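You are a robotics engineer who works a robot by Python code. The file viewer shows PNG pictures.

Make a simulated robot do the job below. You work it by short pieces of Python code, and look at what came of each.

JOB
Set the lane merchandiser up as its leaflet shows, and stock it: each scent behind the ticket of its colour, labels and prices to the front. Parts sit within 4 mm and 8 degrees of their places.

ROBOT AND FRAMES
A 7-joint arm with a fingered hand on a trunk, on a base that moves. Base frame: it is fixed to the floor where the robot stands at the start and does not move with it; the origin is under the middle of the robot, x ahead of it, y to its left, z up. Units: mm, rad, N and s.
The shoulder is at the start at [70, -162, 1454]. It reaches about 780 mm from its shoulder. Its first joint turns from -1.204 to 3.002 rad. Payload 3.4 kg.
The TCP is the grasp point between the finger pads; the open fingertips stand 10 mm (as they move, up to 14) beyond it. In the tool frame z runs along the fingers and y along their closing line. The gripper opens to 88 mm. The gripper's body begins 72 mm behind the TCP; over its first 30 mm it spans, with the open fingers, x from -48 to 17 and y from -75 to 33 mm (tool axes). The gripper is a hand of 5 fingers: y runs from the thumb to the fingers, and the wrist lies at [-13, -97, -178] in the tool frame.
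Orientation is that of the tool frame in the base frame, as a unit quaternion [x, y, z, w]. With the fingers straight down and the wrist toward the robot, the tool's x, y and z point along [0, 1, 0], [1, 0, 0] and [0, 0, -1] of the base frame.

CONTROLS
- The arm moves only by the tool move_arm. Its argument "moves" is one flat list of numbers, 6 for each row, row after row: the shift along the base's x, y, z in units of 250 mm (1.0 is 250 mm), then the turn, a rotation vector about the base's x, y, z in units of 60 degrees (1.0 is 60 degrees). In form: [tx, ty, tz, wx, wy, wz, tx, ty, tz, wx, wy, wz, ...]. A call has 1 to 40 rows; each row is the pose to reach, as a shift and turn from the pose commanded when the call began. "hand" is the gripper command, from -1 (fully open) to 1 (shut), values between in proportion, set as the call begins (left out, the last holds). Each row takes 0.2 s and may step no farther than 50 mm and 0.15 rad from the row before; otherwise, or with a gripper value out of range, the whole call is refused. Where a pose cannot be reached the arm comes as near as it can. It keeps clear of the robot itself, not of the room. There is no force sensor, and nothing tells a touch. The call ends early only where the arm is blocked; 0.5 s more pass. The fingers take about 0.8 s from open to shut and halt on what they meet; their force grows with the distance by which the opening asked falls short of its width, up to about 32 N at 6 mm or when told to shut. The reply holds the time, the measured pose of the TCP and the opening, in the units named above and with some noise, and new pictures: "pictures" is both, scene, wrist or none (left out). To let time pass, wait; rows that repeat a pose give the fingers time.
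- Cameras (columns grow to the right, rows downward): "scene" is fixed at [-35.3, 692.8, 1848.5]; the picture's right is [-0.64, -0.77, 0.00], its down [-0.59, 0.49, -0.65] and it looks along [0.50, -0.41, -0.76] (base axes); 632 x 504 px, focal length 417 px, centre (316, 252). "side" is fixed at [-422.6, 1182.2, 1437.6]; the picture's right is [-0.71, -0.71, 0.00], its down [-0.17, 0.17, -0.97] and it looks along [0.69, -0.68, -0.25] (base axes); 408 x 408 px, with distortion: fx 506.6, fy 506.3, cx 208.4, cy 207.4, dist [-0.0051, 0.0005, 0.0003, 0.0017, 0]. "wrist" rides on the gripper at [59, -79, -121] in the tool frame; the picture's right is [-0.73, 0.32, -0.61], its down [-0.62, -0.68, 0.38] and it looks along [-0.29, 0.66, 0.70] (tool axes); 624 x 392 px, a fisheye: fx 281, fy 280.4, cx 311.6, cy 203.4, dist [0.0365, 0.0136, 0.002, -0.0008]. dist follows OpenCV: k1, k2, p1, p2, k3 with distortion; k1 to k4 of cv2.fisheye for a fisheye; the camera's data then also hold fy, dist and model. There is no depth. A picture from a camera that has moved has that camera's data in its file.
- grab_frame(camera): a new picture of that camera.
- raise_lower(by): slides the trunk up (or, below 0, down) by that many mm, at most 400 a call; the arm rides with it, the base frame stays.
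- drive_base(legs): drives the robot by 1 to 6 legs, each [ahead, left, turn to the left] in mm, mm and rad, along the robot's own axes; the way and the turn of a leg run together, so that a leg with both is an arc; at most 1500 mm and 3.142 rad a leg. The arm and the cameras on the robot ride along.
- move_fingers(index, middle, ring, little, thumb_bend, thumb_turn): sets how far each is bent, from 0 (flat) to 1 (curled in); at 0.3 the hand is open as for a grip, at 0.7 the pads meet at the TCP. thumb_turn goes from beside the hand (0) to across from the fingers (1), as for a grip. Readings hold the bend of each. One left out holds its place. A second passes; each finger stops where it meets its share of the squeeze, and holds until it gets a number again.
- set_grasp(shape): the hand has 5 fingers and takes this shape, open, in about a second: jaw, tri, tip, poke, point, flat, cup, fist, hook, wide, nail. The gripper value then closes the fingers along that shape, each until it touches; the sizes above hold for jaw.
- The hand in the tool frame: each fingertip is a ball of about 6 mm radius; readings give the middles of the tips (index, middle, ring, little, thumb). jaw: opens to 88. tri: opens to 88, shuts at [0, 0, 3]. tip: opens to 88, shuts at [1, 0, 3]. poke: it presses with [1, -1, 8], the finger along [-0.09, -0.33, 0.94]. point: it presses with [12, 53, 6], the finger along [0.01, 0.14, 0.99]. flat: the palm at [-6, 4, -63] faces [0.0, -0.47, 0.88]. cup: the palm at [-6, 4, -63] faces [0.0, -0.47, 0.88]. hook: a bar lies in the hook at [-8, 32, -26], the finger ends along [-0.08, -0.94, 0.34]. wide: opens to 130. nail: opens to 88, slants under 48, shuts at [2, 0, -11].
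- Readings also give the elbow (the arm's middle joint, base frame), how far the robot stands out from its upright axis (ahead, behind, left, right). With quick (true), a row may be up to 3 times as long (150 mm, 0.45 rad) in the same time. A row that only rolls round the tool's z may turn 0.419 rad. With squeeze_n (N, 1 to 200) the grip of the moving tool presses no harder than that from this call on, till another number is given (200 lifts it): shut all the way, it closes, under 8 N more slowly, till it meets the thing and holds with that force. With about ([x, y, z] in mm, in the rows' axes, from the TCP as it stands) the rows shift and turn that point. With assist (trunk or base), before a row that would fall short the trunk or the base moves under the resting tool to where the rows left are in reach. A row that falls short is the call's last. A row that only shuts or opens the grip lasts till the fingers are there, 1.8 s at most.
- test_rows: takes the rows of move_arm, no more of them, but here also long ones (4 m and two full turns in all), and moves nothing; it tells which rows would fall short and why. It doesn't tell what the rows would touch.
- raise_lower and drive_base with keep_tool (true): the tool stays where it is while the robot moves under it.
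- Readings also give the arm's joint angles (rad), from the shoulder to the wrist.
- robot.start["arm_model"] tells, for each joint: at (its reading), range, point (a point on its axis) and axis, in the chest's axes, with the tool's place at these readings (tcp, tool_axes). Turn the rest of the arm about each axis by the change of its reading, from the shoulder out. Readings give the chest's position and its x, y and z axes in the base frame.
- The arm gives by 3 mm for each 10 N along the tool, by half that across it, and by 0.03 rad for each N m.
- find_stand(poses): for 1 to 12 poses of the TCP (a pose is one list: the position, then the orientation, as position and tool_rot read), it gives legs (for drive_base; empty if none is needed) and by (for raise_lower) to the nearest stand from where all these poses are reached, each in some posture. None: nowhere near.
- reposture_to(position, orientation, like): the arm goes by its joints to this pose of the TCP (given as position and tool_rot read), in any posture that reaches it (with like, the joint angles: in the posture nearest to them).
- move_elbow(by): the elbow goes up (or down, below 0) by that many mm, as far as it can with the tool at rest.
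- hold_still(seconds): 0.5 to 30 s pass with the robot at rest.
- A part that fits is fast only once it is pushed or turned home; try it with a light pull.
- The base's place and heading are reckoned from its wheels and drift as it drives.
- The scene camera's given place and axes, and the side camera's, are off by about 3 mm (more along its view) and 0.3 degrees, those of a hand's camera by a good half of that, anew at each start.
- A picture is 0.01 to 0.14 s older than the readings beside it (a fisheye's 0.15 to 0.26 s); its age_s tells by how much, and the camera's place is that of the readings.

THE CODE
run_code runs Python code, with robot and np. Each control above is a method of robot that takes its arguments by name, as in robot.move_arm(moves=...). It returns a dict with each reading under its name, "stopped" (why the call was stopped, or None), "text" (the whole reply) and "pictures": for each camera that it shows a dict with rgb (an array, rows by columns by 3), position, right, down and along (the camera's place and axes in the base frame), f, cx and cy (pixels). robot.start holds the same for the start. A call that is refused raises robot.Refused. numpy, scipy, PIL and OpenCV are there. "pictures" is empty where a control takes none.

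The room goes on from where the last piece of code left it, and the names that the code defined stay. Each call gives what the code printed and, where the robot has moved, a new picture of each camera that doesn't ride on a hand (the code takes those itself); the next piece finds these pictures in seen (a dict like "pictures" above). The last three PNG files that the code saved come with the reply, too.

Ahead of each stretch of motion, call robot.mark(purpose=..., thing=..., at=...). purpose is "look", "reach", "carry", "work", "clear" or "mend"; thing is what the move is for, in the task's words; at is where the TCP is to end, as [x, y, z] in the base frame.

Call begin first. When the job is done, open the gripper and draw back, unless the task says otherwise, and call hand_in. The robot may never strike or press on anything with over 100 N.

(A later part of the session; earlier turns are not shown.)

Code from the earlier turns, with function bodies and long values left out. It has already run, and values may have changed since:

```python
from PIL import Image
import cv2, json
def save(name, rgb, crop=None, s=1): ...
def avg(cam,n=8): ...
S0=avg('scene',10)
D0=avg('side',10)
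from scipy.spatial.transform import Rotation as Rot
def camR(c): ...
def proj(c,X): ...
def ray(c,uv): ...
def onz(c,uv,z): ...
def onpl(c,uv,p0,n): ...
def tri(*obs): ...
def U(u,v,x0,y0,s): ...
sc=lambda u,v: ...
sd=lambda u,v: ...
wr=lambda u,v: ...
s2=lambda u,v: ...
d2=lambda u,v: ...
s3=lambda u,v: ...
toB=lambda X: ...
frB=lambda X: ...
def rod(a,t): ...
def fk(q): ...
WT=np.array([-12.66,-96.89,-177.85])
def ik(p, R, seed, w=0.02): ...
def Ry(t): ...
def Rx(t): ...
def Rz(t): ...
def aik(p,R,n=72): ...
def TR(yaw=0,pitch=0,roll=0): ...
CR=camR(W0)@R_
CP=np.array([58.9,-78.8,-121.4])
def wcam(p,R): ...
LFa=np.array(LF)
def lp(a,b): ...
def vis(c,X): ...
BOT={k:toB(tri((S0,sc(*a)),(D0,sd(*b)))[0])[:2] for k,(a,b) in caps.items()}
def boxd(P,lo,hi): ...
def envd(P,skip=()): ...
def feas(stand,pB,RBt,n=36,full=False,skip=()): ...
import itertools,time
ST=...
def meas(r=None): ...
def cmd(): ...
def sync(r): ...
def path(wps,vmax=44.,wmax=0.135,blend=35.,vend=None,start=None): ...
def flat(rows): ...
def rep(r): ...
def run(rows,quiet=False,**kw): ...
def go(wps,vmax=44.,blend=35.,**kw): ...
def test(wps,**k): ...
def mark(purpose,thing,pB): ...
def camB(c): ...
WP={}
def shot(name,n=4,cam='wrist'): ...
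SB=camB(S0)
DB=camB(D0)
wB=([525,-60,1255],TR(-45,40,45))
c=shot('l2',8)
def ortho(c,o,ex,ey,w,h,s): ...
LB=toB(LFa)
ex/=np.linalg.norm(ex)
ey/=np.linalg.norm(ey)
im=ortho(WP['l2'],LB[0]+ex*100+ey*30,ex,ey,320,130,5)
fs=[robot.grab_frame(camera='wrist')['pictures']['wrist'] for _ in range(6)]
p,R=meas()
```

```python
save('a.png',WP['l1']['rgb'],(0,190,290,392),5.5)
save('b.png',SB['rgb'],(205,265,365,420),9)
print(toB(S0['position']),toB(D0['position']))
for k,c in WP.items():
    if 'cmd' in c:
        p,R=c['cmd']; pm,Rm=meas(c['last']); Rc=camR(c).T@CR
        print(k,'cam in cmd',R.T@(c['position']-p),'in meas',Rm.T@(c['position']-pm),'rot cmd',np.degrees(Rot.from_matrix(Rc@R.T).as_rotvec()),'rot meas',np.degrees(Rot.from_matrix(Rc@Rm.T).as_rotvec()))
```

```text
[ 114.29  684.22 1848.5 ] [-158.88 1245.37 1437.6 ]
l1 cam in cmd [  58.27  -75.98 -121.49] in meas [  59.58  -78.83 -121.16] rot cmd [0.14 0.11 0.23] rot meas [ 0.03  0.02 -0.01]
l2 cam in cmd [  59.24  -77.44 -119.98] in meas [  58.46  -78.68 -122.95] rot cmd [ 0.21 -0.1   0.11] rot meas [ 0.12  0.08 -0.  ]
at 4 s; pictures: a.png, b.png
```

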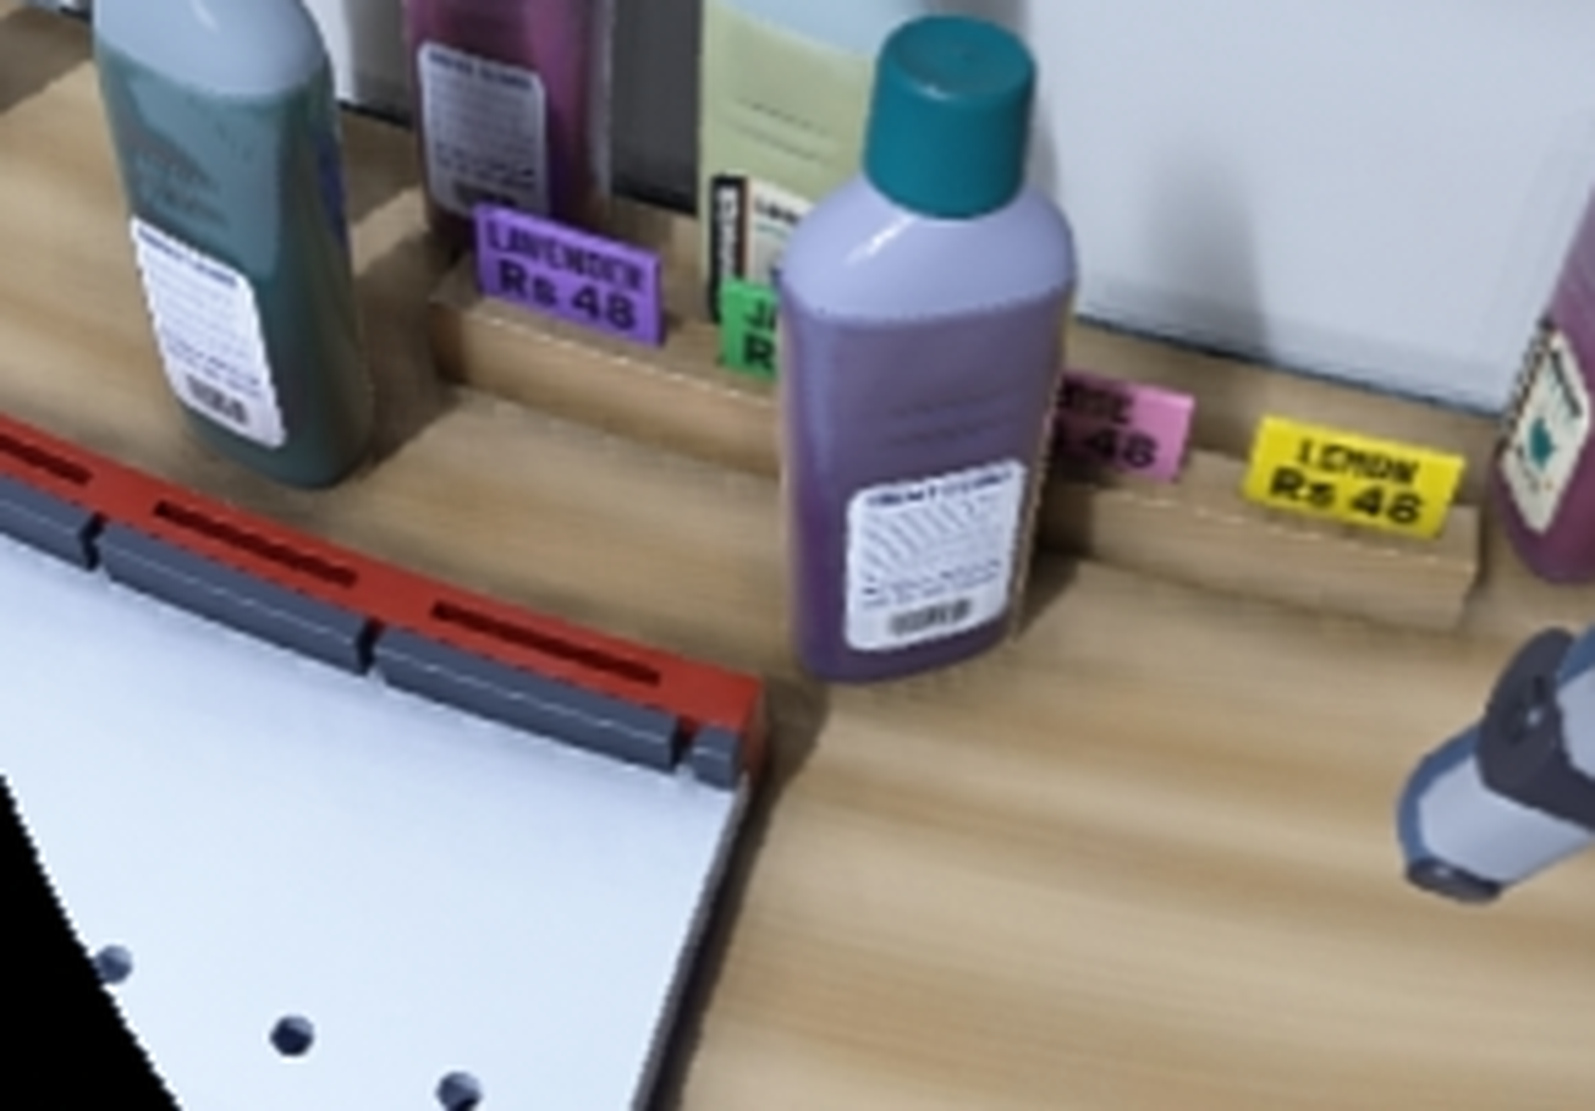

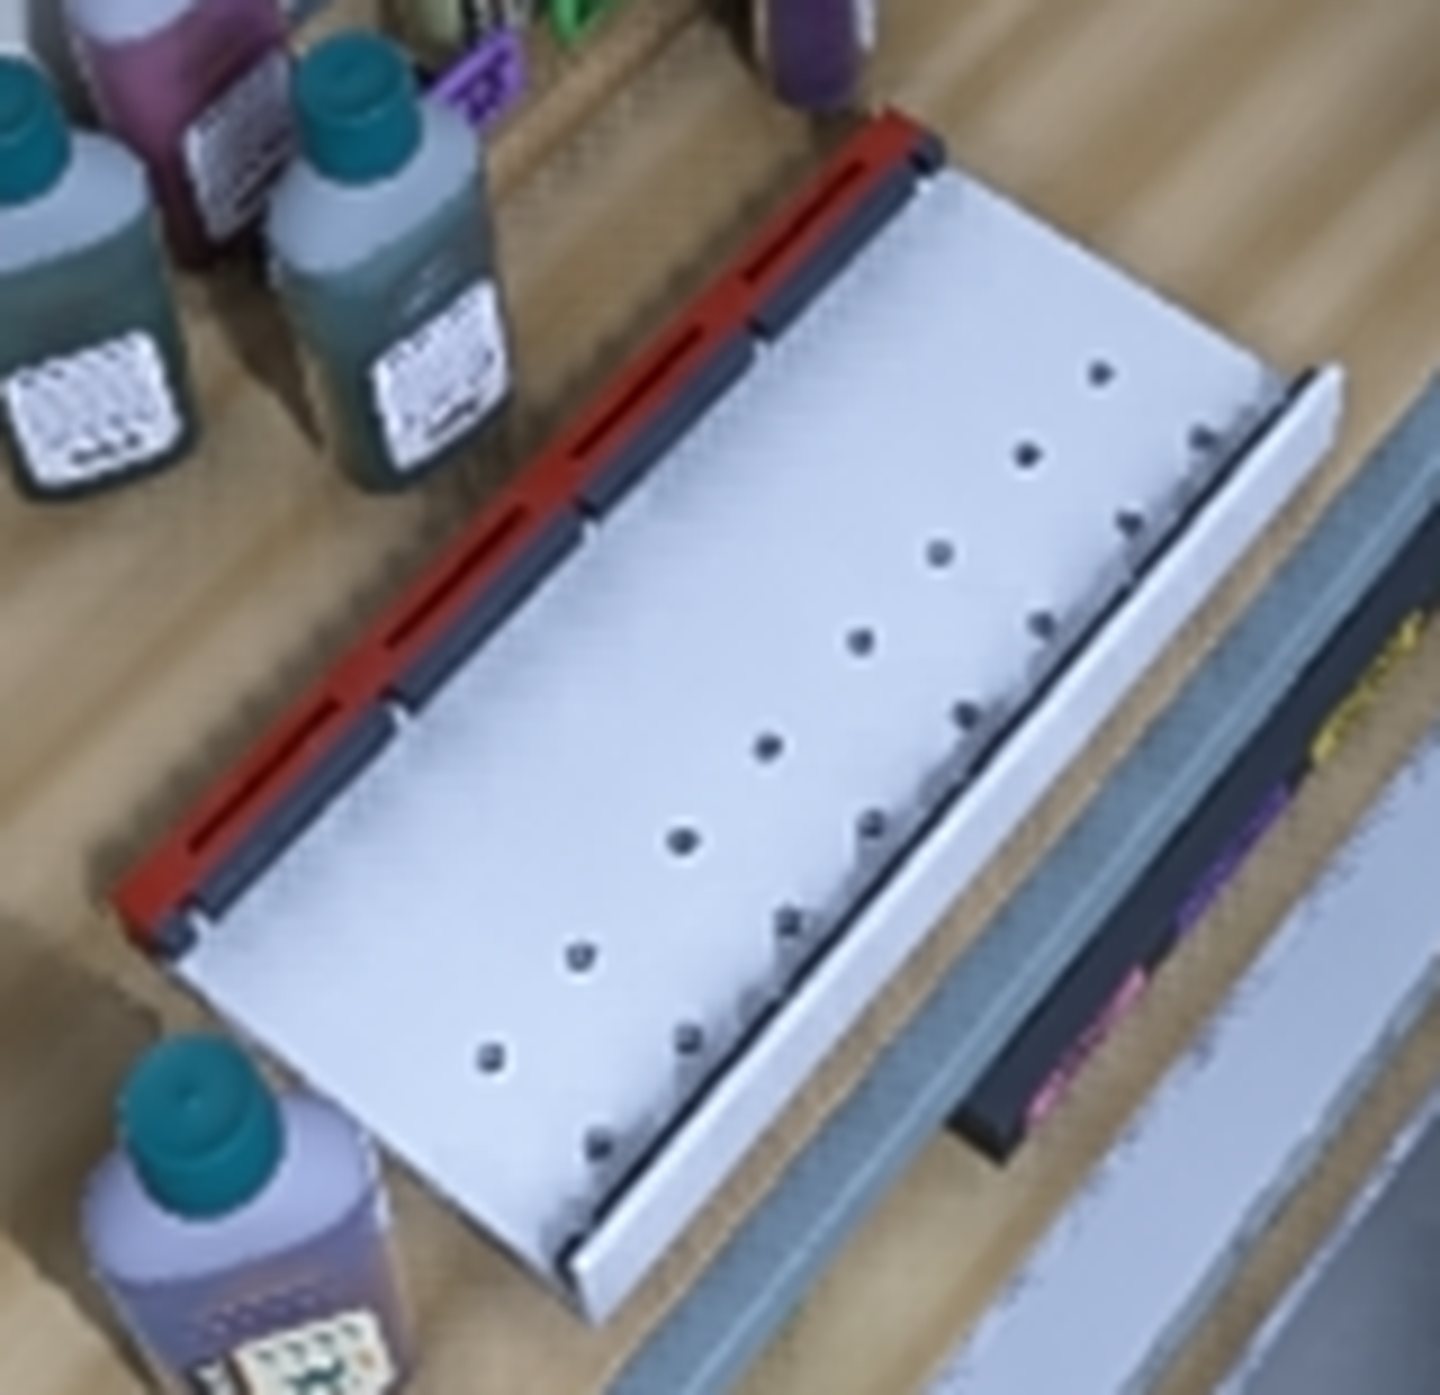

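```python
def toolpose(c):
    R=camR(c).T@CR; return c['position']-R@CP,R
S1=shot('s1',8,'scene'); D1=shot('d1',8,'side')
p,R=toolpose(WP['l2'])
def over(c,crop,s,name,lines=(),pts=(),gamma=1.0):
    a=np.clip(c['rgb'],0,255); a=255*(a/255)**gamma
    im=np.array(Image.fromarray(a.astype(np.uint8)).crop(crop).resize((int((crop[2]-crop[0])*s),int((crop[3]-crop[1])*s)),Image.BICUBIC))
    T=lambda X:((proj(c,X)-np.array(crop[:2])+.5)*s-.5)
    for L in lines:
        col=(255,0,0)
        if isinstance(L,tuple): L,col=L
        L=np.array(L,float); Q=np.vstack([np.linspace(L[i],L[i+1],12) for i in range(len(L)-1)])
        cv2.polylines(im,[(T(Q)*16).round().astype(np.int32)],False,col,1,cv2.LINE_AA,4)
    for X in pts:
        cv2.circle(im,tuple((T(X)*16).round().astype(int).tolist()),48,(255,255,0),1,cv2.LINE_AA,4)
    Image.fromarray(im).save(name); return im
tips=np.array(ST['last']['fingertips'])
pts=[p+R@t for t in tips]+[p,p+R@WT,p+R@CP]
over(S1,(355,100,485,200),10,'a.png',pts=pts,gamma=.6)
over(D1,(235,105,350,185),12,'b.png',pts=pts,gamma=.6)
over(WP['l2'],(240,120,624,392),4,'c.png',pts=pts[:6],gamma=.7)
```

```text
at 4 s; pictures: a.png, b.png, c.png
```

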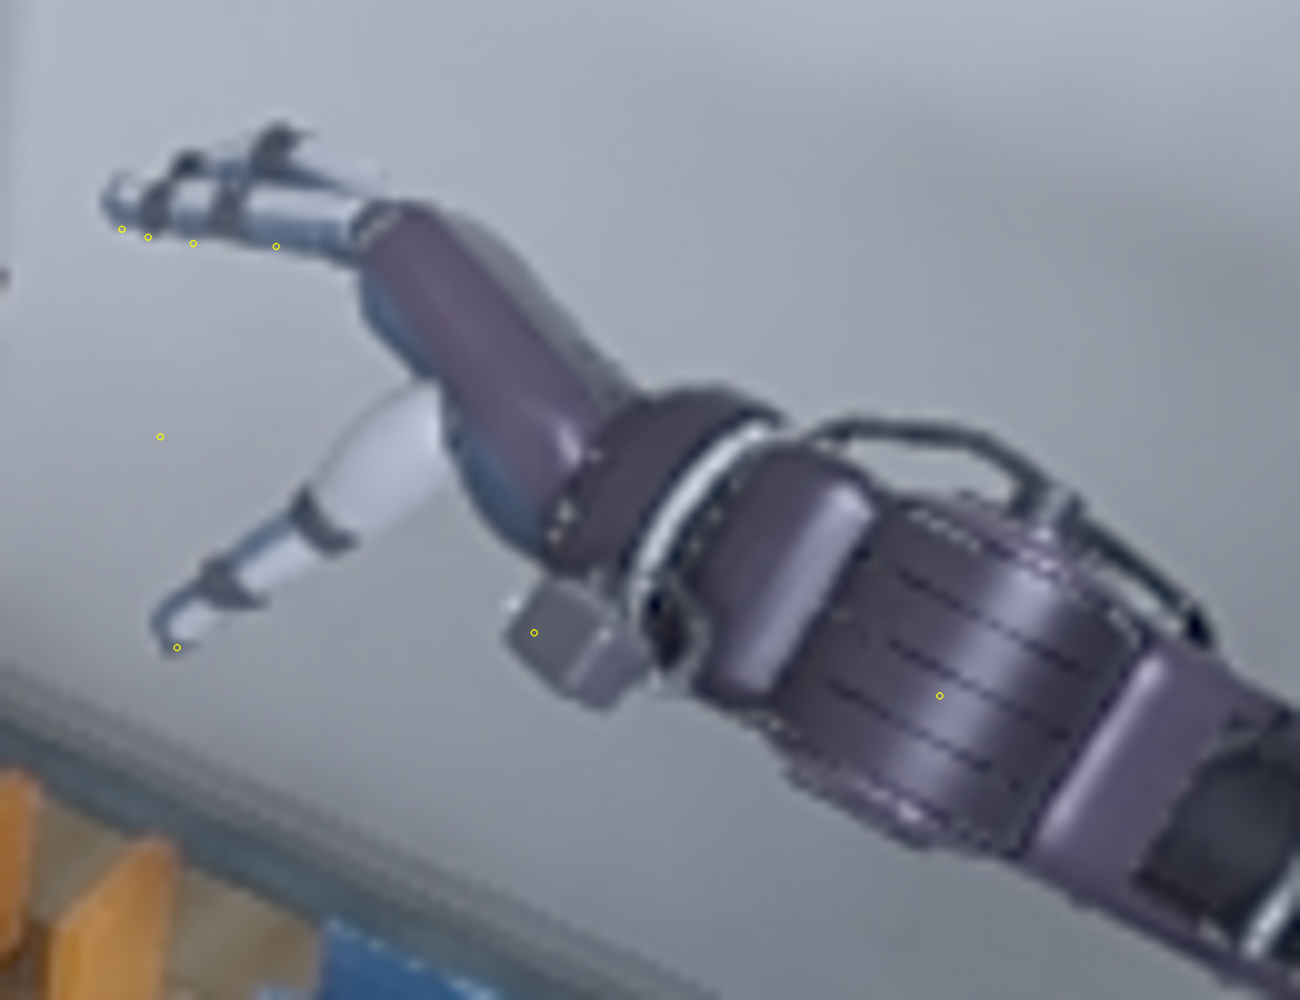

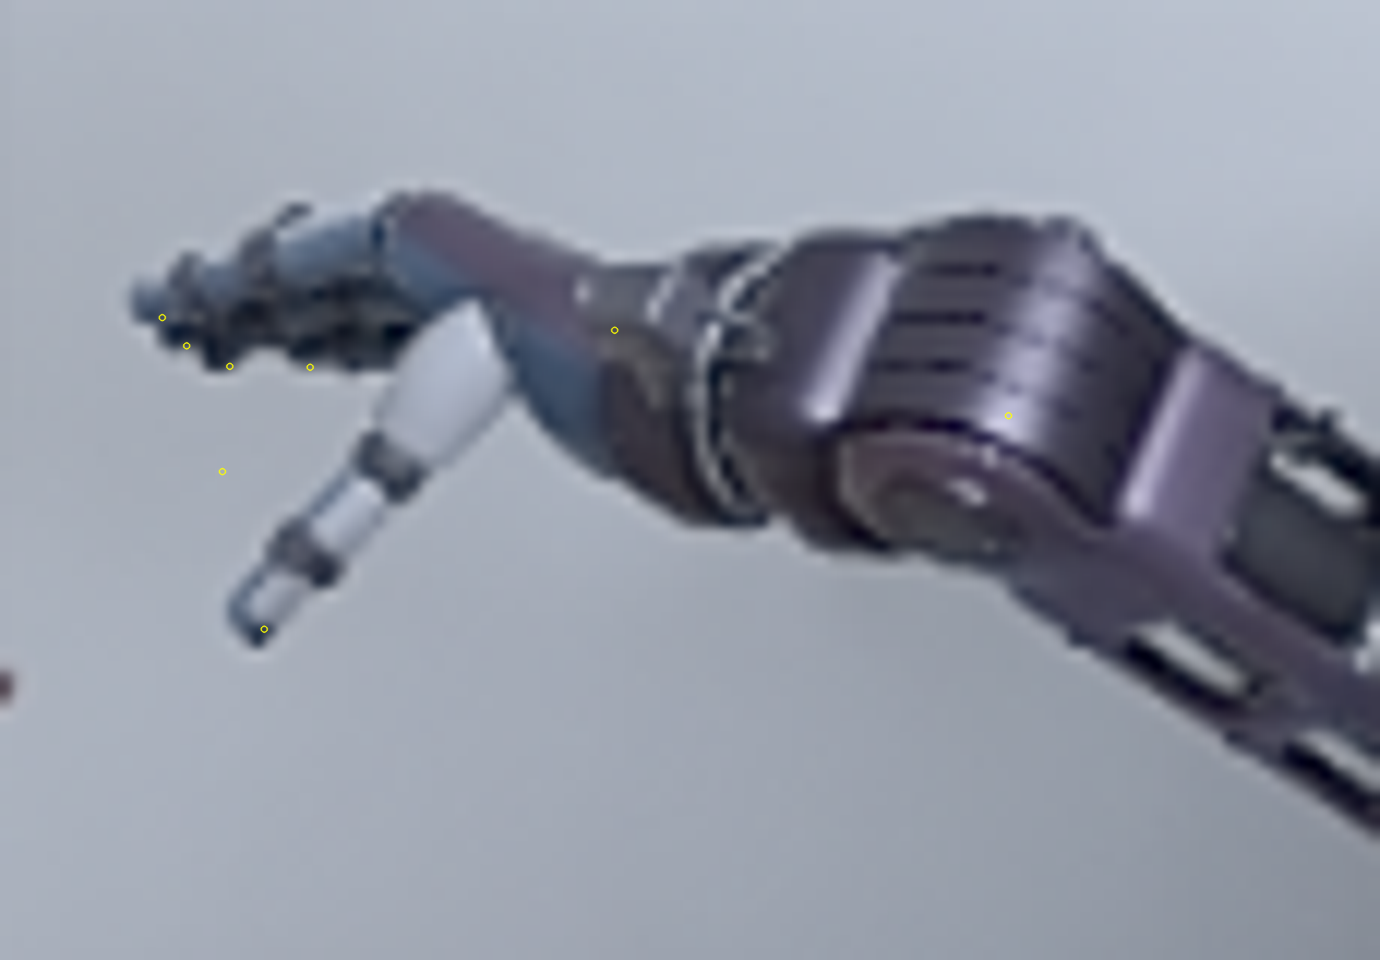

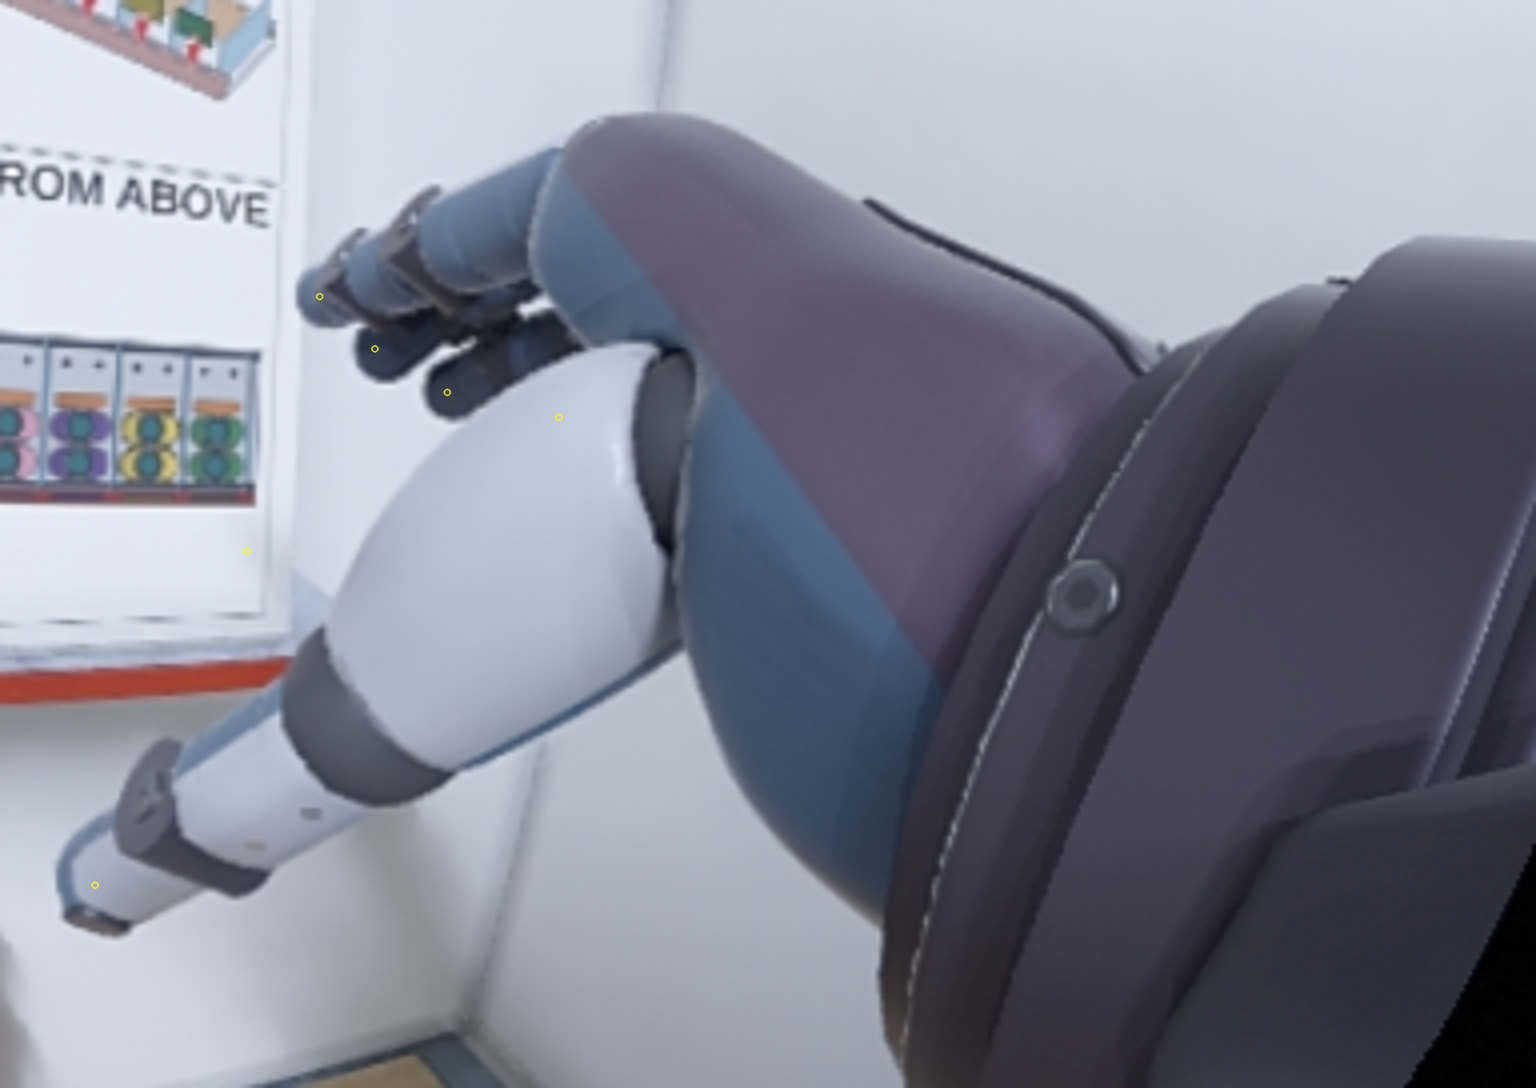

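```python
L1c=WP['l1']; la=lambda u,v:U(u,v,0,190,5.5); lb=lambda u,v:U(u,v,0,0,2.5); sb=lambda u,v:U(u,v,205,265,9)
for n,uv in [('p near-left L',s3(510,400)),('p near-left R',s3(595,330)),('p far-left L',s3(395,340)),('far-left R',s3(480,272)),('near-right L',s3(650,258)),('near-right R',s3(730,195)),('far-right L',s3(540,205)),('far-right R',s3(622,143))]:
    print(n,onz(SB,uv,954))
print('hole1',tri((L1c,la(459,1090)),(WP['w0'],wr(472,174)),(SB,sb(1100,374))),tri((L1c,la(459,1090)),(WP['w0'],wr(472,174))))
print('hole2',tri((L1c,la(292,1035)),(WP['w0'],wr(423,144))))
print('hole3',tri((L1c,la(113,964)),(WP['w0'],wr(364,108))))
print('slot r end',tri((L1c,la(660,677)),(SB,sb(860,163))),tri((L1c,la(433,608)),(SB,sb(745,280))))
print('rail corner',tri((L1c,la(762,680)),(SB,sb(890,108))))
for n,a in [('purple L',(478,205)),('purple R',(658,255)),('green L',(725,280)),('pink R',(1195,395)),('yel L',(1268,418)),('yel R',(1466,457))]:
    print(n,onpl(L1c,la(*a),(677,0,0),(1,0,0)))
print('yel R',tri((L1c,la(1466,457)),(SB,sc(808,250))),'yel L',tri((L1c,la(1268,418)),(SB,sc(760,288))))
pT,RT=cmd()
for t in np.linspace(0,1,6):
    st=(55*t,140*t,-12.4+102.4*t,1454)
    o=feas(st,pT,RT,full=True); b=max(o,key=lambda x:x[0]) if o else None
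    print(np.round(st),len(o),b)
```

```text
p near-left L [615.89 -98.54 954.  ]
p near-left R [ 612.36 -150.93  954.  ]
p far-left L [670.76 -98.37 954.  ]
far-left R [ 667.59 -150.7   954.  ]
near-right L [ 618.81 -199.07  954.  ]
near-right R [ 614.44 -250.81  954.  ]
far-right L [ 671.94 -198.38  954.  ]
far-right R [ 667.49 -250.91  954.  ]
hole1 (array([473.44, 178.55, 884.35]), array([1.08, 0.96, 1.17])) (array([474.47, 179.09, 882.95]), array([0.79, 0.95]))
hole2 (array([473.85, 215.14, 882.86]), array([1.1, 1.3]))
hole3 (array([474.3 , 258.27, 881.79]), array([0.84, 0.97]))
slot r end (array([571.99, 168.21, 902.1 ]), array([0.19, 0.42])) (array([570.43, 224.47, 903.46]), array([0.08, 0.17]))
rail corner (array([578.45, 145.82, 902.53]), array([0.28, 0.63]))
purple L [677.   266.66 930.28]
purple R [677.   211.26 932.23]
green L [677.   191.59 930.47]
pink R [677.    61.42 933.69]
yel L [677.    41.14 931.65]
yel R [677.   -13.34 933.2 ]
yel R (array([671.75, -11.83, 937.23]), array([0.36, 0.74])) yel L (array([675.46,  41.2 , 933.18]), array([0.1, 0.2]))
[   0.    0.  -12. 1454.] 12 (np.float64(0.3983935197036446), array([ 0.23, -0.  , -0.71,  2.  , -0.83, -0.97,  1.35]), array([ 128.5 , -173.33, 1158.27]))
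[  11.   28.    8. 1454.] 10 (np.float64(0.2151071103605804), array([ 0.04,  0.35, -0.43,  2.3 , -0.78, -1.12,  1.46]), array([ 155.45, -210.37, 1161.18]))
[  22.   56.   29. 1454.] 14 (np.float64(0.007947016537775742), array([-0.37,  0.11,  0.32,  2.51, -0.56, -0.83,  1.22]), array([ 106.68, -129.31, 1158.55]))
[  33.   84.   49. 1454.] 0 None
[  44.  112.   70. 1454.] 4 (np.float64(0.11687565609526507), array([ 0.21, -0.04,  2.34,  2.4 ,  1.04, -1.18, -0.26]), array([ 243.08,  160.24, 1146.95]))
[  55.  140.   90. 1454.] 0 None
at 4 s; pictures: none, as the robot has not moved
```

```python
p,R=toolpose(WP['l2'])
ha=lambda u,v:U(u-3,v+24,355,100,10); hb=lambda u,v:U(u+10,v+19,235,105,12); hc=lambda u,v:U(u,v,240,120,4)
for n,a,b,c_ in [('idx tip',(125,203),(152,300),(322,296)),('DIP',(160,207),(192,288),(350,275)),('PIP',(232,207),(262,262),(425,250)),('MCP',(385,230),(405,235),(590,215)),('th tip',(175,625),(257,612),(97,875)),('th IP',(232,583),(303,552),(190,825)),('th MP',(322,520),(390,465),(365,725)),('th base',(440,410),(490,335),(680,480)),('flange',(640,490),(680,390),None),('wrist',(945,690),(975,400),None),('cam',(575,645),(640,305),None)]:
    ob=[(S1,ha(*a)),(D1,hb(*b))]+([(WP['l2'],hc(*c_))] if c_ else [])
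    X,e=tri(*ob); print(n,R.T@(X-p),e)
print('scale mm/px scene',np.linalg.norm(p-S1['position'])/417/10,'side',np.linalg.norm(p-D1['position'])/506/12)
```

```text
idx tip [ 4.89 49.84  1.92] [0.   0.18 0.04]
DIP [ 7.11 45.45 -9.61] [0.27 0.53 0.13]
PIP [  6.37  39.99 -27.82] [0.21 0.34 0.06]
MCP [  6.81  22.65 -61.84] [2.3  1.2  0.65]
th tip [  0.05 -49.13   1.53] [0.67 0.67 0.21]
th IP [  0.29 -43.08 -15.09] [0.5  0.11 0.08]
th MP [  2.06 -35.15 -42.16] [0.46 0.31 0.04]
th base [  2.22 -18.03 -74.72] [0.38 0.78 0.09]
flange [ -21.53  -40.83 -108.48] [0.23 0.29]
wrist [  -7.46 -100.95 -177.7 ] [1.14 1.45]
cam [  65.72  -89.3  -132.12] [0.22 0.28]
scale mm/px scene 0.24874894075814544 side 0.2446836142859624
at 4 s; pictures: none, as the robot has not moved
```

```python
SA=dict(SB); SA['rgb']=(SB['rgb']+S1['rgb'])/2
DA=dict(DB); DA['rgb']=(DB['rgb']+D1['rgb'])/2
save('a.png',SA['rgb'],(145,215,315,435),7)
save('b.png',DA['rgb'],(45,195,225,375),8)
```

```text
at 4 s; pictures: a.png, b.png
```

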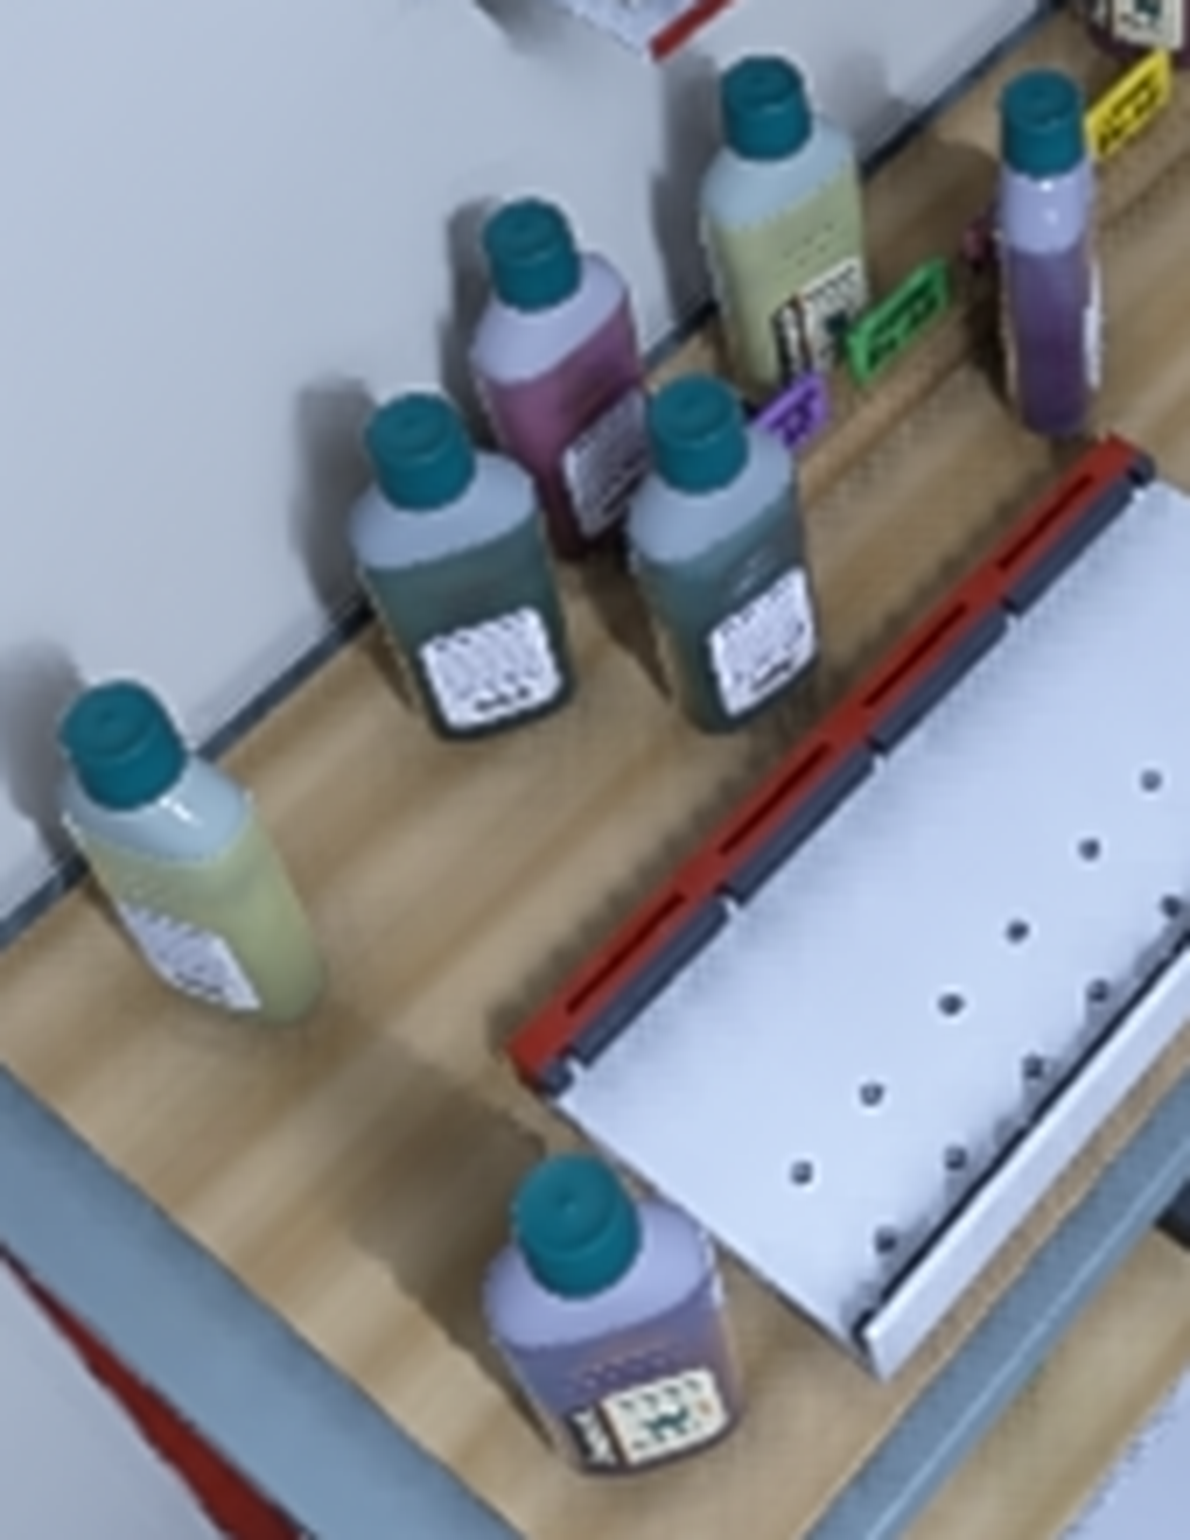

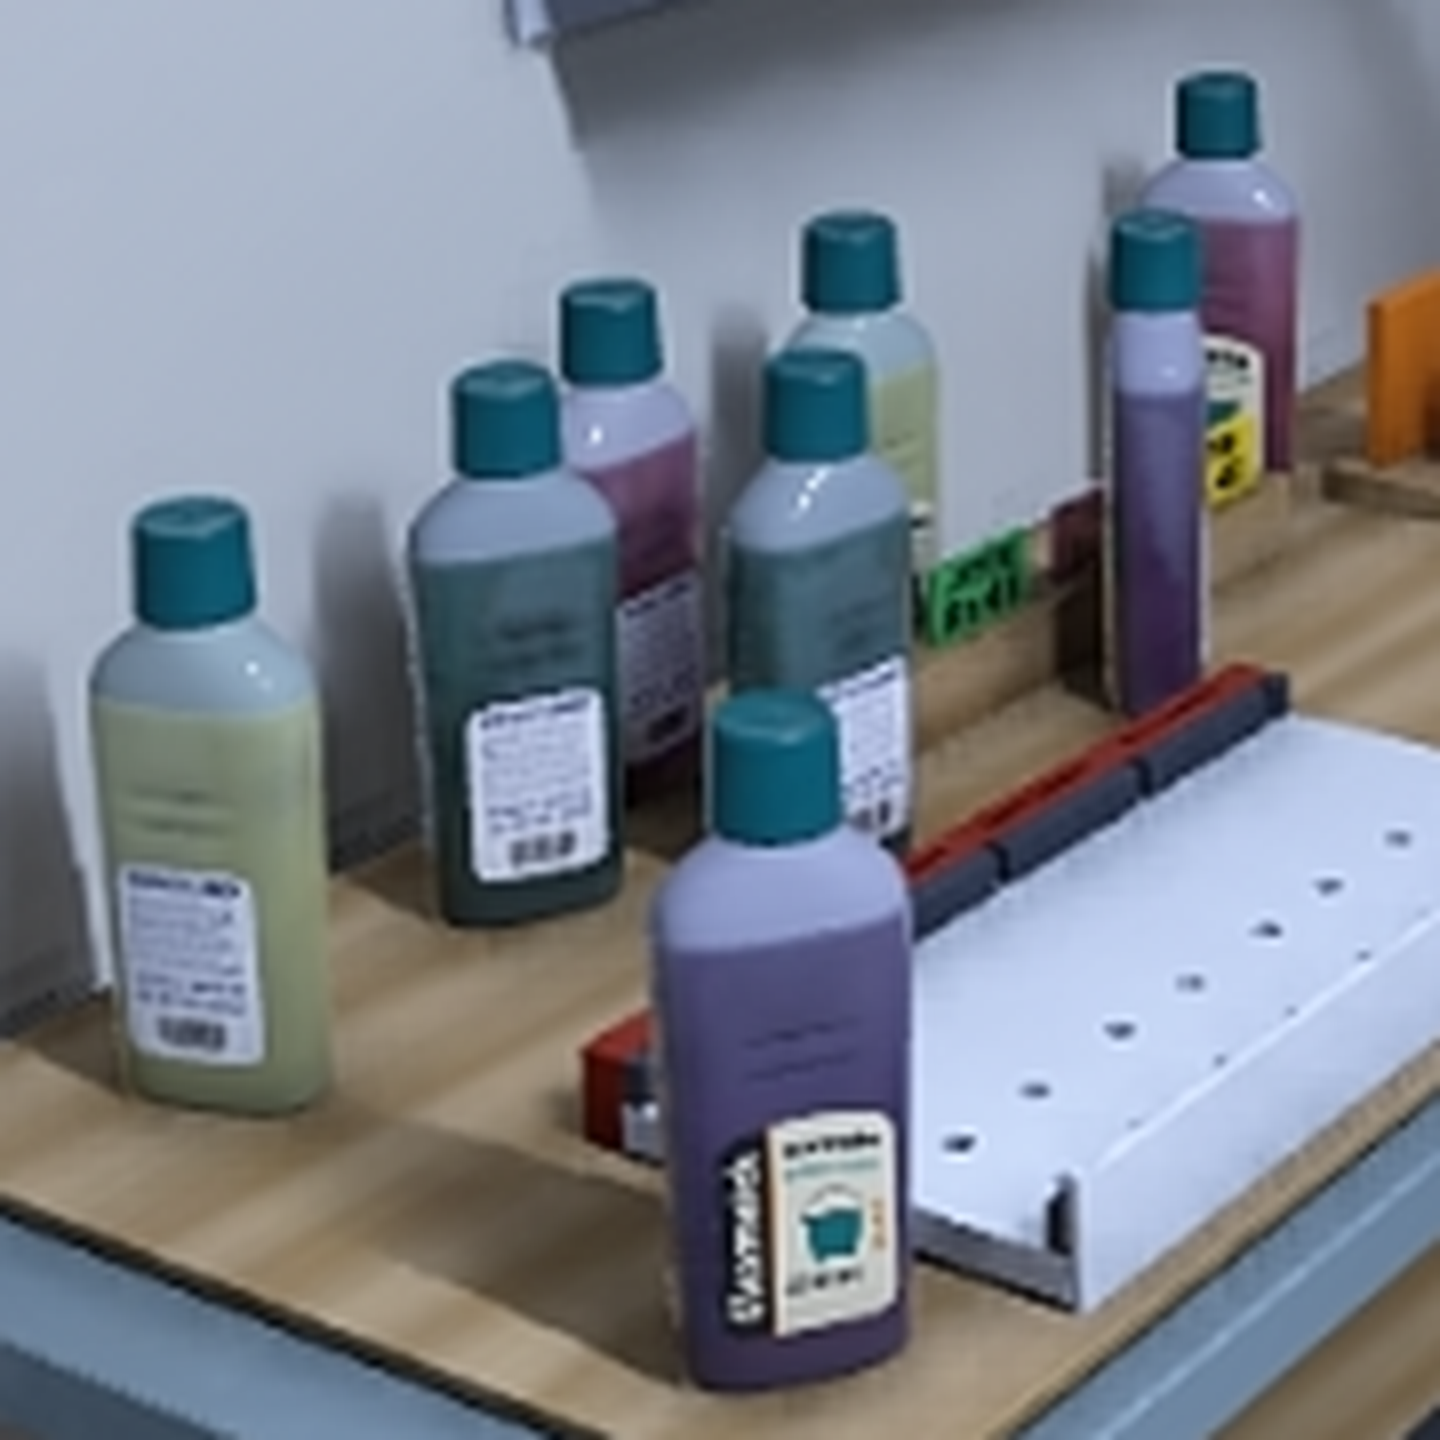

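```python
sa=lambda u,v:U(u,v,145,215,7)
def lab(c,a,b,z,back):
    P=onz(c,a,z);Q=onz(c,b,z); d=Q-P; n=np.degrees(np.arctan2(-d[0],d[1]))  # outward normal of seen face (a left, b right)
    n=np.degrees(np.arctan2(-d[0]*1,d[1]*1)); return ((n+(180 if back else 0)+180)%360-180).round(),((P+Q)/2).round(),np.linalg.norm(d).round()
print('greenA',lab(SA,sa(447,733),sa(560,695),880,1),lab(SA,sa(420,645),sa(540,605),935,1))
print('greenB',lab(SA,sa(728,718),sa(815,655),880,1),lab(SA,sa(710,630),sa(803,566),935,1))
print('pinkA',lab(SA,sa(563,455),sa(645,392),935,1))
print('yellowA',lab(SA,sa(170,985),sa(260,1010),880,1),lab(SA,sa(120,900),sa(220,935),935,1))
print('purpleA',lab(SA,sa(580,1470),sa(730,1425),880,0))
print('yellowB',lab(SA,sa(772,305),sa(858,255),935,0))
print('purpleB',lab(L1c,la(850,652),la(1005,615),880,1),lab(L1c,la(848,490),la(1025,460),935,1))
print('pinkB',lab(SA,s3(168,480),s3(272,500),880,0))
```

```text
greenA (np.float64(-30.0), array([688., 381., 880.]), np.float64(44.0)) (np.float64(-29.0), array([690., 377., 935.]), np.float64(45.0))
greenB (np.float64(-10.0), array([615., 309., 880.]), np.float64(42.0)) (np.float64(-10.0), array([617., 306., 935.]), np.float64(43.0))
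pinkA (np.float64(-4.0), array([721., 283., 935.]), np.float64(42.0))
yellowA (np.float64(-68.0), array([683., 526., 880.]), np.float64(36.0)) (np.float64(-72.0), array([686., 525., 935.]), np.float64(40.0))
purpleA (np.float64(145.0), array([447., 542., 880.]), np.float64(49.0))
yellowB (np.float64(167.0), array([705., 178., 935.]), np.float64(42.0))
purpleB (np.float64(34.0), array([622., 116., 880.]), np.float64(43.0)) (np.float64(33.0), array([625., 117., 935.]), np.float64(44.0))
pinkB (np.float64(113.0), array([720., -49., 880.]), np.float64(44.0))
at 4 s; pictures: none, as the robot has not moved
```

```python
BOT={k:np.array([b[0]+3,b[1],y,865.]) for (k,b),y in zip(list(BOT.items()),(145,-70,-30,-10,-4,167,34,113))}
print(BOT)
def botd(P,b):
    a=np.radians(b[2]); d=P[:,:2]-b[:2]; x=np.abs(d@[np.cos(a),np.sin(a)]); y=np.abs(d@[-np.sin(a),np.cos(a)]); h=P[:,2]-b[3]
    side=np.hypot(x,np.maximum(y-16,0))-19
    rho=np.hypot(x,y)
    return np.minimum.reduce([np.hypot(np.maximum(side,0),np.maximum(h-133,0)),np.hypot(np.maximum(np.hypot(x,np.maximum(y-9,0))-18,0),np.maximum(h-146,0)),np.hypot(np.maximum(rho-17,0),np.maximum(h-180,0))])
OBS={}
def envall(P,skip=()):
    P=np.atleast_2d(P)
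    ds={'rwall':P[:,1]+385,'wall':785-P[:,0],'bench':boxd(P,(372,-375,0),(785,627,865)),'shelf':boxd(P,(660,-200,1160),(785,272,1176)),'shelf2':boxd(P,(765,-200,1125),(785,272,1176))}
    ul=680+(P[:,2]-1174)*0.2
    ds['leaflet']=np.sqrt(np.maximum(ul-P[:,0],0)**2+np.maximum(np.abs(P[:,1]-52)-210,0)**2+np.maximum(np.abs(P[:,2]-1322)-150,0)**2)
    for k,b in BOT.items(): ds[k]=botd(P,b)
    for k,(lo,hi) in OBS.items(): ds[k]=boxd(P,lo,hi)
    return {k:v for k,v in ds.items() if k not in skip}
def envd(P,skip=()): return np.min(list(envall(P,skip).values()),0)
def handsph(w=20):
    t=w/88; S=[]
    def seg(a,b,r0,r1,n):
        for s in np.linspace(0,1,n): S.append(list(np.array(a)*(1-s)+np.array(b)*s)+[r0*(1-s)+r1*s])
    for x,dz in ((6,0),(-9,0),(-23,-3),(-37,-14)):
        tip=(x,6+44*t,3+dz); pip=(x,19+21*t,-26+dz*.6); mcp=(x,22,-62)
        seg(tip,pip,6.5,9.5,4); seg(pip,mcp,9.5,12,4)
        seg(mcp,(x*.6-5,-35,-103),13,20,5)
    mp=(2,-20-15*t,-40); seg((0,-6.5-44*t,2),mp,6.5,10,5); seg(mp,(2,-18,-72),11,16,4)
    seg((-13,-45,-108),(-13,-70,-142),36,39,3); S.append([-13,-97,-178,50]); S.append([66,-89,-132,22]); S.append([40,-85,-138,16])
    return np.array(S)
def clear(pB,R,w=20,skip=(),top=1):
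    S=handsph(w); P=np.array(pB,float)+S[:,:3]@R.T
    o=sorted((round(float((d-S[:,3]).min()),1),k) for k,d in envall(P,skip).items())
    return o[0] if top==1 else o[:top]
for v in (157,234,312,390,467):
    print(v,[(y,r,clear([490,v,935],TR(y,0,r))) for y,r in ((90,0),(90,-15),(-90,0),(-90,15))])
for v in (195,273,351,429):
    print(v,[(r,clear([473,v,945],TR(0,0,r))) for r in (0,15,30)])
for u,v in ((617,-124),(672,-124),(617,-225),(672,-225)):
    print(u,v,[(r,clear([u,v,940],TR(0,0,r))) for r in (-15,0,15,30)])
```

```text
{'purpleA': array([459.83, 532.58, 145.  , 865.  ]), 'yellowA': array([688.46, 511.42, -70.  , 865.  ]), 'greenA': array([700.91, 373.55, -30.  , 865.  ]), 'greenB': array([630.17, 309.19, -10.  , 865.  ]), 'pinkA': array([736.9 , 286.39,  -4.  , 865.  ]), 'yellowB': array([718.55, 182.35, 167.  , 865.  ]), 'purpleB': array([631.02, 121.08,  34.  , 865.  ]), 'pinkB': array([727.52, -60.18, 113.  , 865.  ])}
157 [(90, 0, (60.5, 'bench')), (90, -15, (59.0, 'bench')), (-90, 0, (60.5, 'bench')), (-90, 15, (57.5, 'bench'))]
234 [(90, 0, (60.5, 'bench')), (90, -15, (59.0, 'bench')), (-90, 0, (40.4, 'greenB')), (-90, 15, (57.5, 'bench'))]
312 [(90, 0, (60.5, 'bench')), (90, -15, (59.0, 'bench')), (-90, 0, (60.5, 'bench')), (-90, 15, (57.5, 'bench'))]
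390 [(90, 0, (60.5, 'bench')), (90, -15, (59.0, 'bench')), (-90, 0, (25.0, 'purpleA')), (-90, 15, (19.1, 'purpleA'))]
467 [(90, 0, (13.2, 'purpleA')), (90, -15, (3.1, 'purpleA')), (-90, 0, (-26.2, 'purpleA')), (-90, 15, (-30.1, 'purpleA'))]
195 [(0, (70.5, 'bench')), (15, (67.5, 'bench')), (30, (62.0, 'bench'))]
273 [(0, (70.5, 'bench')), (15, (67.5, 'bench')), (30, (62.0, 'bench'))]
351 [(0, (70.5, 'bench')), (15, (67.5, 'bench')), (30, (62.0, 'bench'))]
429 [(0, (52.8, 'purpleA')), (15, (64.6, 'purpleA')), (30, (62.0, 'bench'))]
617 -124 [(-15, (50.0, 'pinkB')), (0, (58.1, 'pinkB')), (15, (62.5, 'bench')), (30, (57.0, 'bench'))]
672 -124 [(-15, (8.4, 'pinkB')), (0, (23.1, 'pinkB')), (15, (31.2, 'pinkB')), (30, (31.1, 'pinkB'))]
617 -225 [(-15, (64.0, 'bench')), (0, (65.5, 'bench')), (15, (51.4, 'rwall')), (30, (9.7, 'rwall'))]
672 -225 [(-15, (46.0, 'shelf')), (0, (52.1, 'shelf')), (15, (51.4, 'rwall')), (30, (9.7, 'rwall'))]
at 4 s; pictures: none, as the robot has not moved
```

```python
out=[]
t0=time.time()
for u in (20,80):
 for h in (0,15,30,45,60):
  for v in (150,220,290,360):
   md={};mp={}
   for z in (1330,1400,1454):
    st=(u,v,h,z); F=lambda p,R:float(feas(st,p,R,n=24))
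    md[z]=[F([490,-112,922],TR(90)),F([490,-192,922],TR(90)),F([490,-272,922],TR(-90)),F([500,467,940],TR(90)),max(F([490,157,940],TR(90)),F([490,157,940],TR(-90)))]
    mp[z]=max([[F([672,-225,940],TR(0,0,r)),F([617,-124,940],TR(0,0,r)),F([473,195,945],TR(0,0,r)),F([473,429,945],TR(0,0,r))]+[r+10] for r in (0,15)],key=min)
   zd=max(md,key=lambda z:min(md[z])); zp=max(mp,key=lambda z:min(mp[z]))
   out.append((round(min(md[zd]),2),round(min(mp[zp]),2),(u,v,h),zd,np.round(md[zd],2),zp,np.round(mp[zp],2)))
print(time.time()-t0)
for o in sorted(out,key=lambda o:-o[0])[:8]: print(o)
print()
for o in sorted(out,key=lambda o:-o[1])[:8]: print(o)
```

```text
21.477161407470703
(0.49, 0.2, (80, 150, 30), 1330, array([0.78, 0.49, 0.58, 0.71, 0.49]), 1454, array([ 0.52,  1.08,  0.26,  0.2 , 10.  ]))
(0.34, 0.19, (20, 150, 30), 1330, array([0.61, 0.34, 0.64, 0.67, 0.72]), 1330, array([ 0.2 ,  0.74,  0.19,  0.28, 25.  ]))
(0.34, 0.22, (80, 150, 15), 1330, array([0.69, 0.49, 0.41, 0.34, 0.62]), 1400, array([ 0.47,  1.16,  0.32,  0.22, 25.  ]))
(0.29, 0.18, (80, 150, 45), 1400, array([0.57, 0.29, 0.44, 0.92, 0.63]), 1454, array([ 0.26,  0.68,  0.33,  0.18, 10.  ]))
(0.25, 0.01, (80, 220, 15), 1330, array([0.52, 0.25, 0.56, 0.6 , 0.61]), 1330, array([ 0.81,  0.93,  0.01,  0.11, 10.  ]))
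(0.23, 0.01, (80, 220, 0), 1330, array([0.42, 0.23, 0.4 , 0.24, 0.66]), 1330, array([ 0.6 ,  0.82,  0.07,  0.01, 10.  ]))
(0.19, 0.14, (20, 150, 15), 1330, array([0.56, 0.34, 0.44, 0.19, 0.76]), 1330, array([ 0.7 ,  0.79,  0.17,  0.14, 10.  ]))
(0.19, -1.0, (80, 220, 30), 1330, array([0.53, 0.19, 0.65, 0.73, 0.5 ]), 1330, array([ 0.82,  0.61, -1.  ,  0.14, 10.  ]))

(0.34, 0.22, (80, 150, 15), 1330, array([0.69, 0.49, 0.41, 0.34, 0.62]), 1400, array([ 0.47,  1.16,  0.32,  0.22, 25.  ]))
(0.49, 0.2, (80, 150, 30), 1330, array([0.78, 0.49, 0.58, 0.71, 0.49]), 1454, array([ 0.52,  1.08,  0.26,  0.2 , 10.  ]))
(0.34, 0.19, (20, 150, 30), 1330, array([0.61, 0.34, 0.64, 0.67, 0.72]), 1330, array([ 0.2 ,  0.74,  0.19,  0.28, 25.  ]))
(0.29, 0.18, (80, 150, 45), 1400, array([0.57, 0.29, 0.44, 0.92, 0.63]), 1454, array([ 0.26,  0.68,  0.33,  0.18, 10.  ]))
(0.19, 0.14, (20, 150, 15), 1330, array([0.56, 0.34, 0.44, 0.19, 0.76]), 1330, array([ 0.7 ,  0.79,  0.17,  0.14, 10.  ]))
(0.06, 0.11, (80, 150, 60), 1330, array([0.06, 0.08, 0.24, 0.76, 0.4 ]), 1400, array([ 0.52,  0.6 ,  0.17,  0.11, 10.  ]))
(-1.0, 0.08, (20, 150, 60), 1330, array([ 0.15, -1.  ,  0.31,  0.88,  0.62]), 1330, array([ 0.36,  0.76,  0.18,  0.08, 10.  ]))
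(-1.0, 0.06, (80, 150, 0), 1330, array([ 0.56,  0.4 ,  0.22, -1.  ,  0.71]), 1330, array([ 0.73,  0.88,  0.19,  0.06, 25.  ]))
at 4 s; pictures: none, as the robot has not moved
```

```python
hov=([488,-265,1010],TR(-90))
for t in np.linspace(0,1,5):
    st=(70*t,150*t,-12.4+37.4*t,1454)
    o=feas(st,*hov,full=True); b=max(o,key=lambda x:x[0]) if o else None
    print(np.round(st),len(o),b)
wps=[([500,-170,1130],TR(-70,15,20)),hov]
rows=path(wps); print([clear(p,R,88) for p,R in rows])
test(wps);
```

```text
[   0.    0.  -12. 1454.] 8 (np.float64(0.17567664703034902), array([ 1.38,  0.16, -2.39,  1.11, -1.83,  1.24, -0.57]), array([ 320.42, -265.  , 1376.38]))
[  18.   38.   -3. 1454.] 9 (np.float64(0.16660859553202512), array([ 1.42,  0.5 , -2.4 ,  1.37,  1.18, -1.22,  2.69]), array([ 347.12, -271.83, 1392.15]))
[  35.   75.    6. 1454.] 28 (np.float64(0.17996055535739286), array([ 1.41, -0.19,  2.39,  1.54, -2.24, -0.14,  1.  ]), array([ 417.07,   -5.55, 1385.62]))
[  52.  112.   16. 1454.] 27 (np.float64(0.3390354420121429), array([ 1.21, -0.06,  2.15,  1.63, -1.19, -0.39,  0.1 ]), array([ 439.77,   48.91, 1331.27]))
[  70.  150.   25. 1454.] 33 (np.float64(0.5111893040525772), array([ 0.94,  0.11,  1.99,  1.64, -0.93, -0.69,  0.05]), array([ 444.06,   80.82, 1265.24]))
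[(138.9, 'shelf'), (131.6, 'shelf'), (123.0, 'shelf'), (117.7, 'shelf'), (117.3, 'shelf'), (121.9, 'shelf'), (129.2, 'shelf'), (134.9, 'rwall'), (114.8, 'rwall'), (95.1, 'rwall'), (78.7, 'rwall'), (67.4, 'rwall'), (63.5, 'rwall')]
13 would fall short: row 6, 7, 8, 9, 10, 11, 12, 13 (row 6: the arm would meet the robot's body; short by 5.0 mm and 0.035 rad; another posture of the arm reaches the last pose; with assist the robot looks for a place from which the rows are in reach)
fingertips at the last pose, as now bent (base frame): [[550.0, -200.0, 1009.0], [537.0, -204.0, 1008.0], [523.0, -207.0, 1011.0], [510.0, -208.0, 1027.0], [524.0, -105.0, 1010.0]]
at 4 s; pictures: scene, side
```

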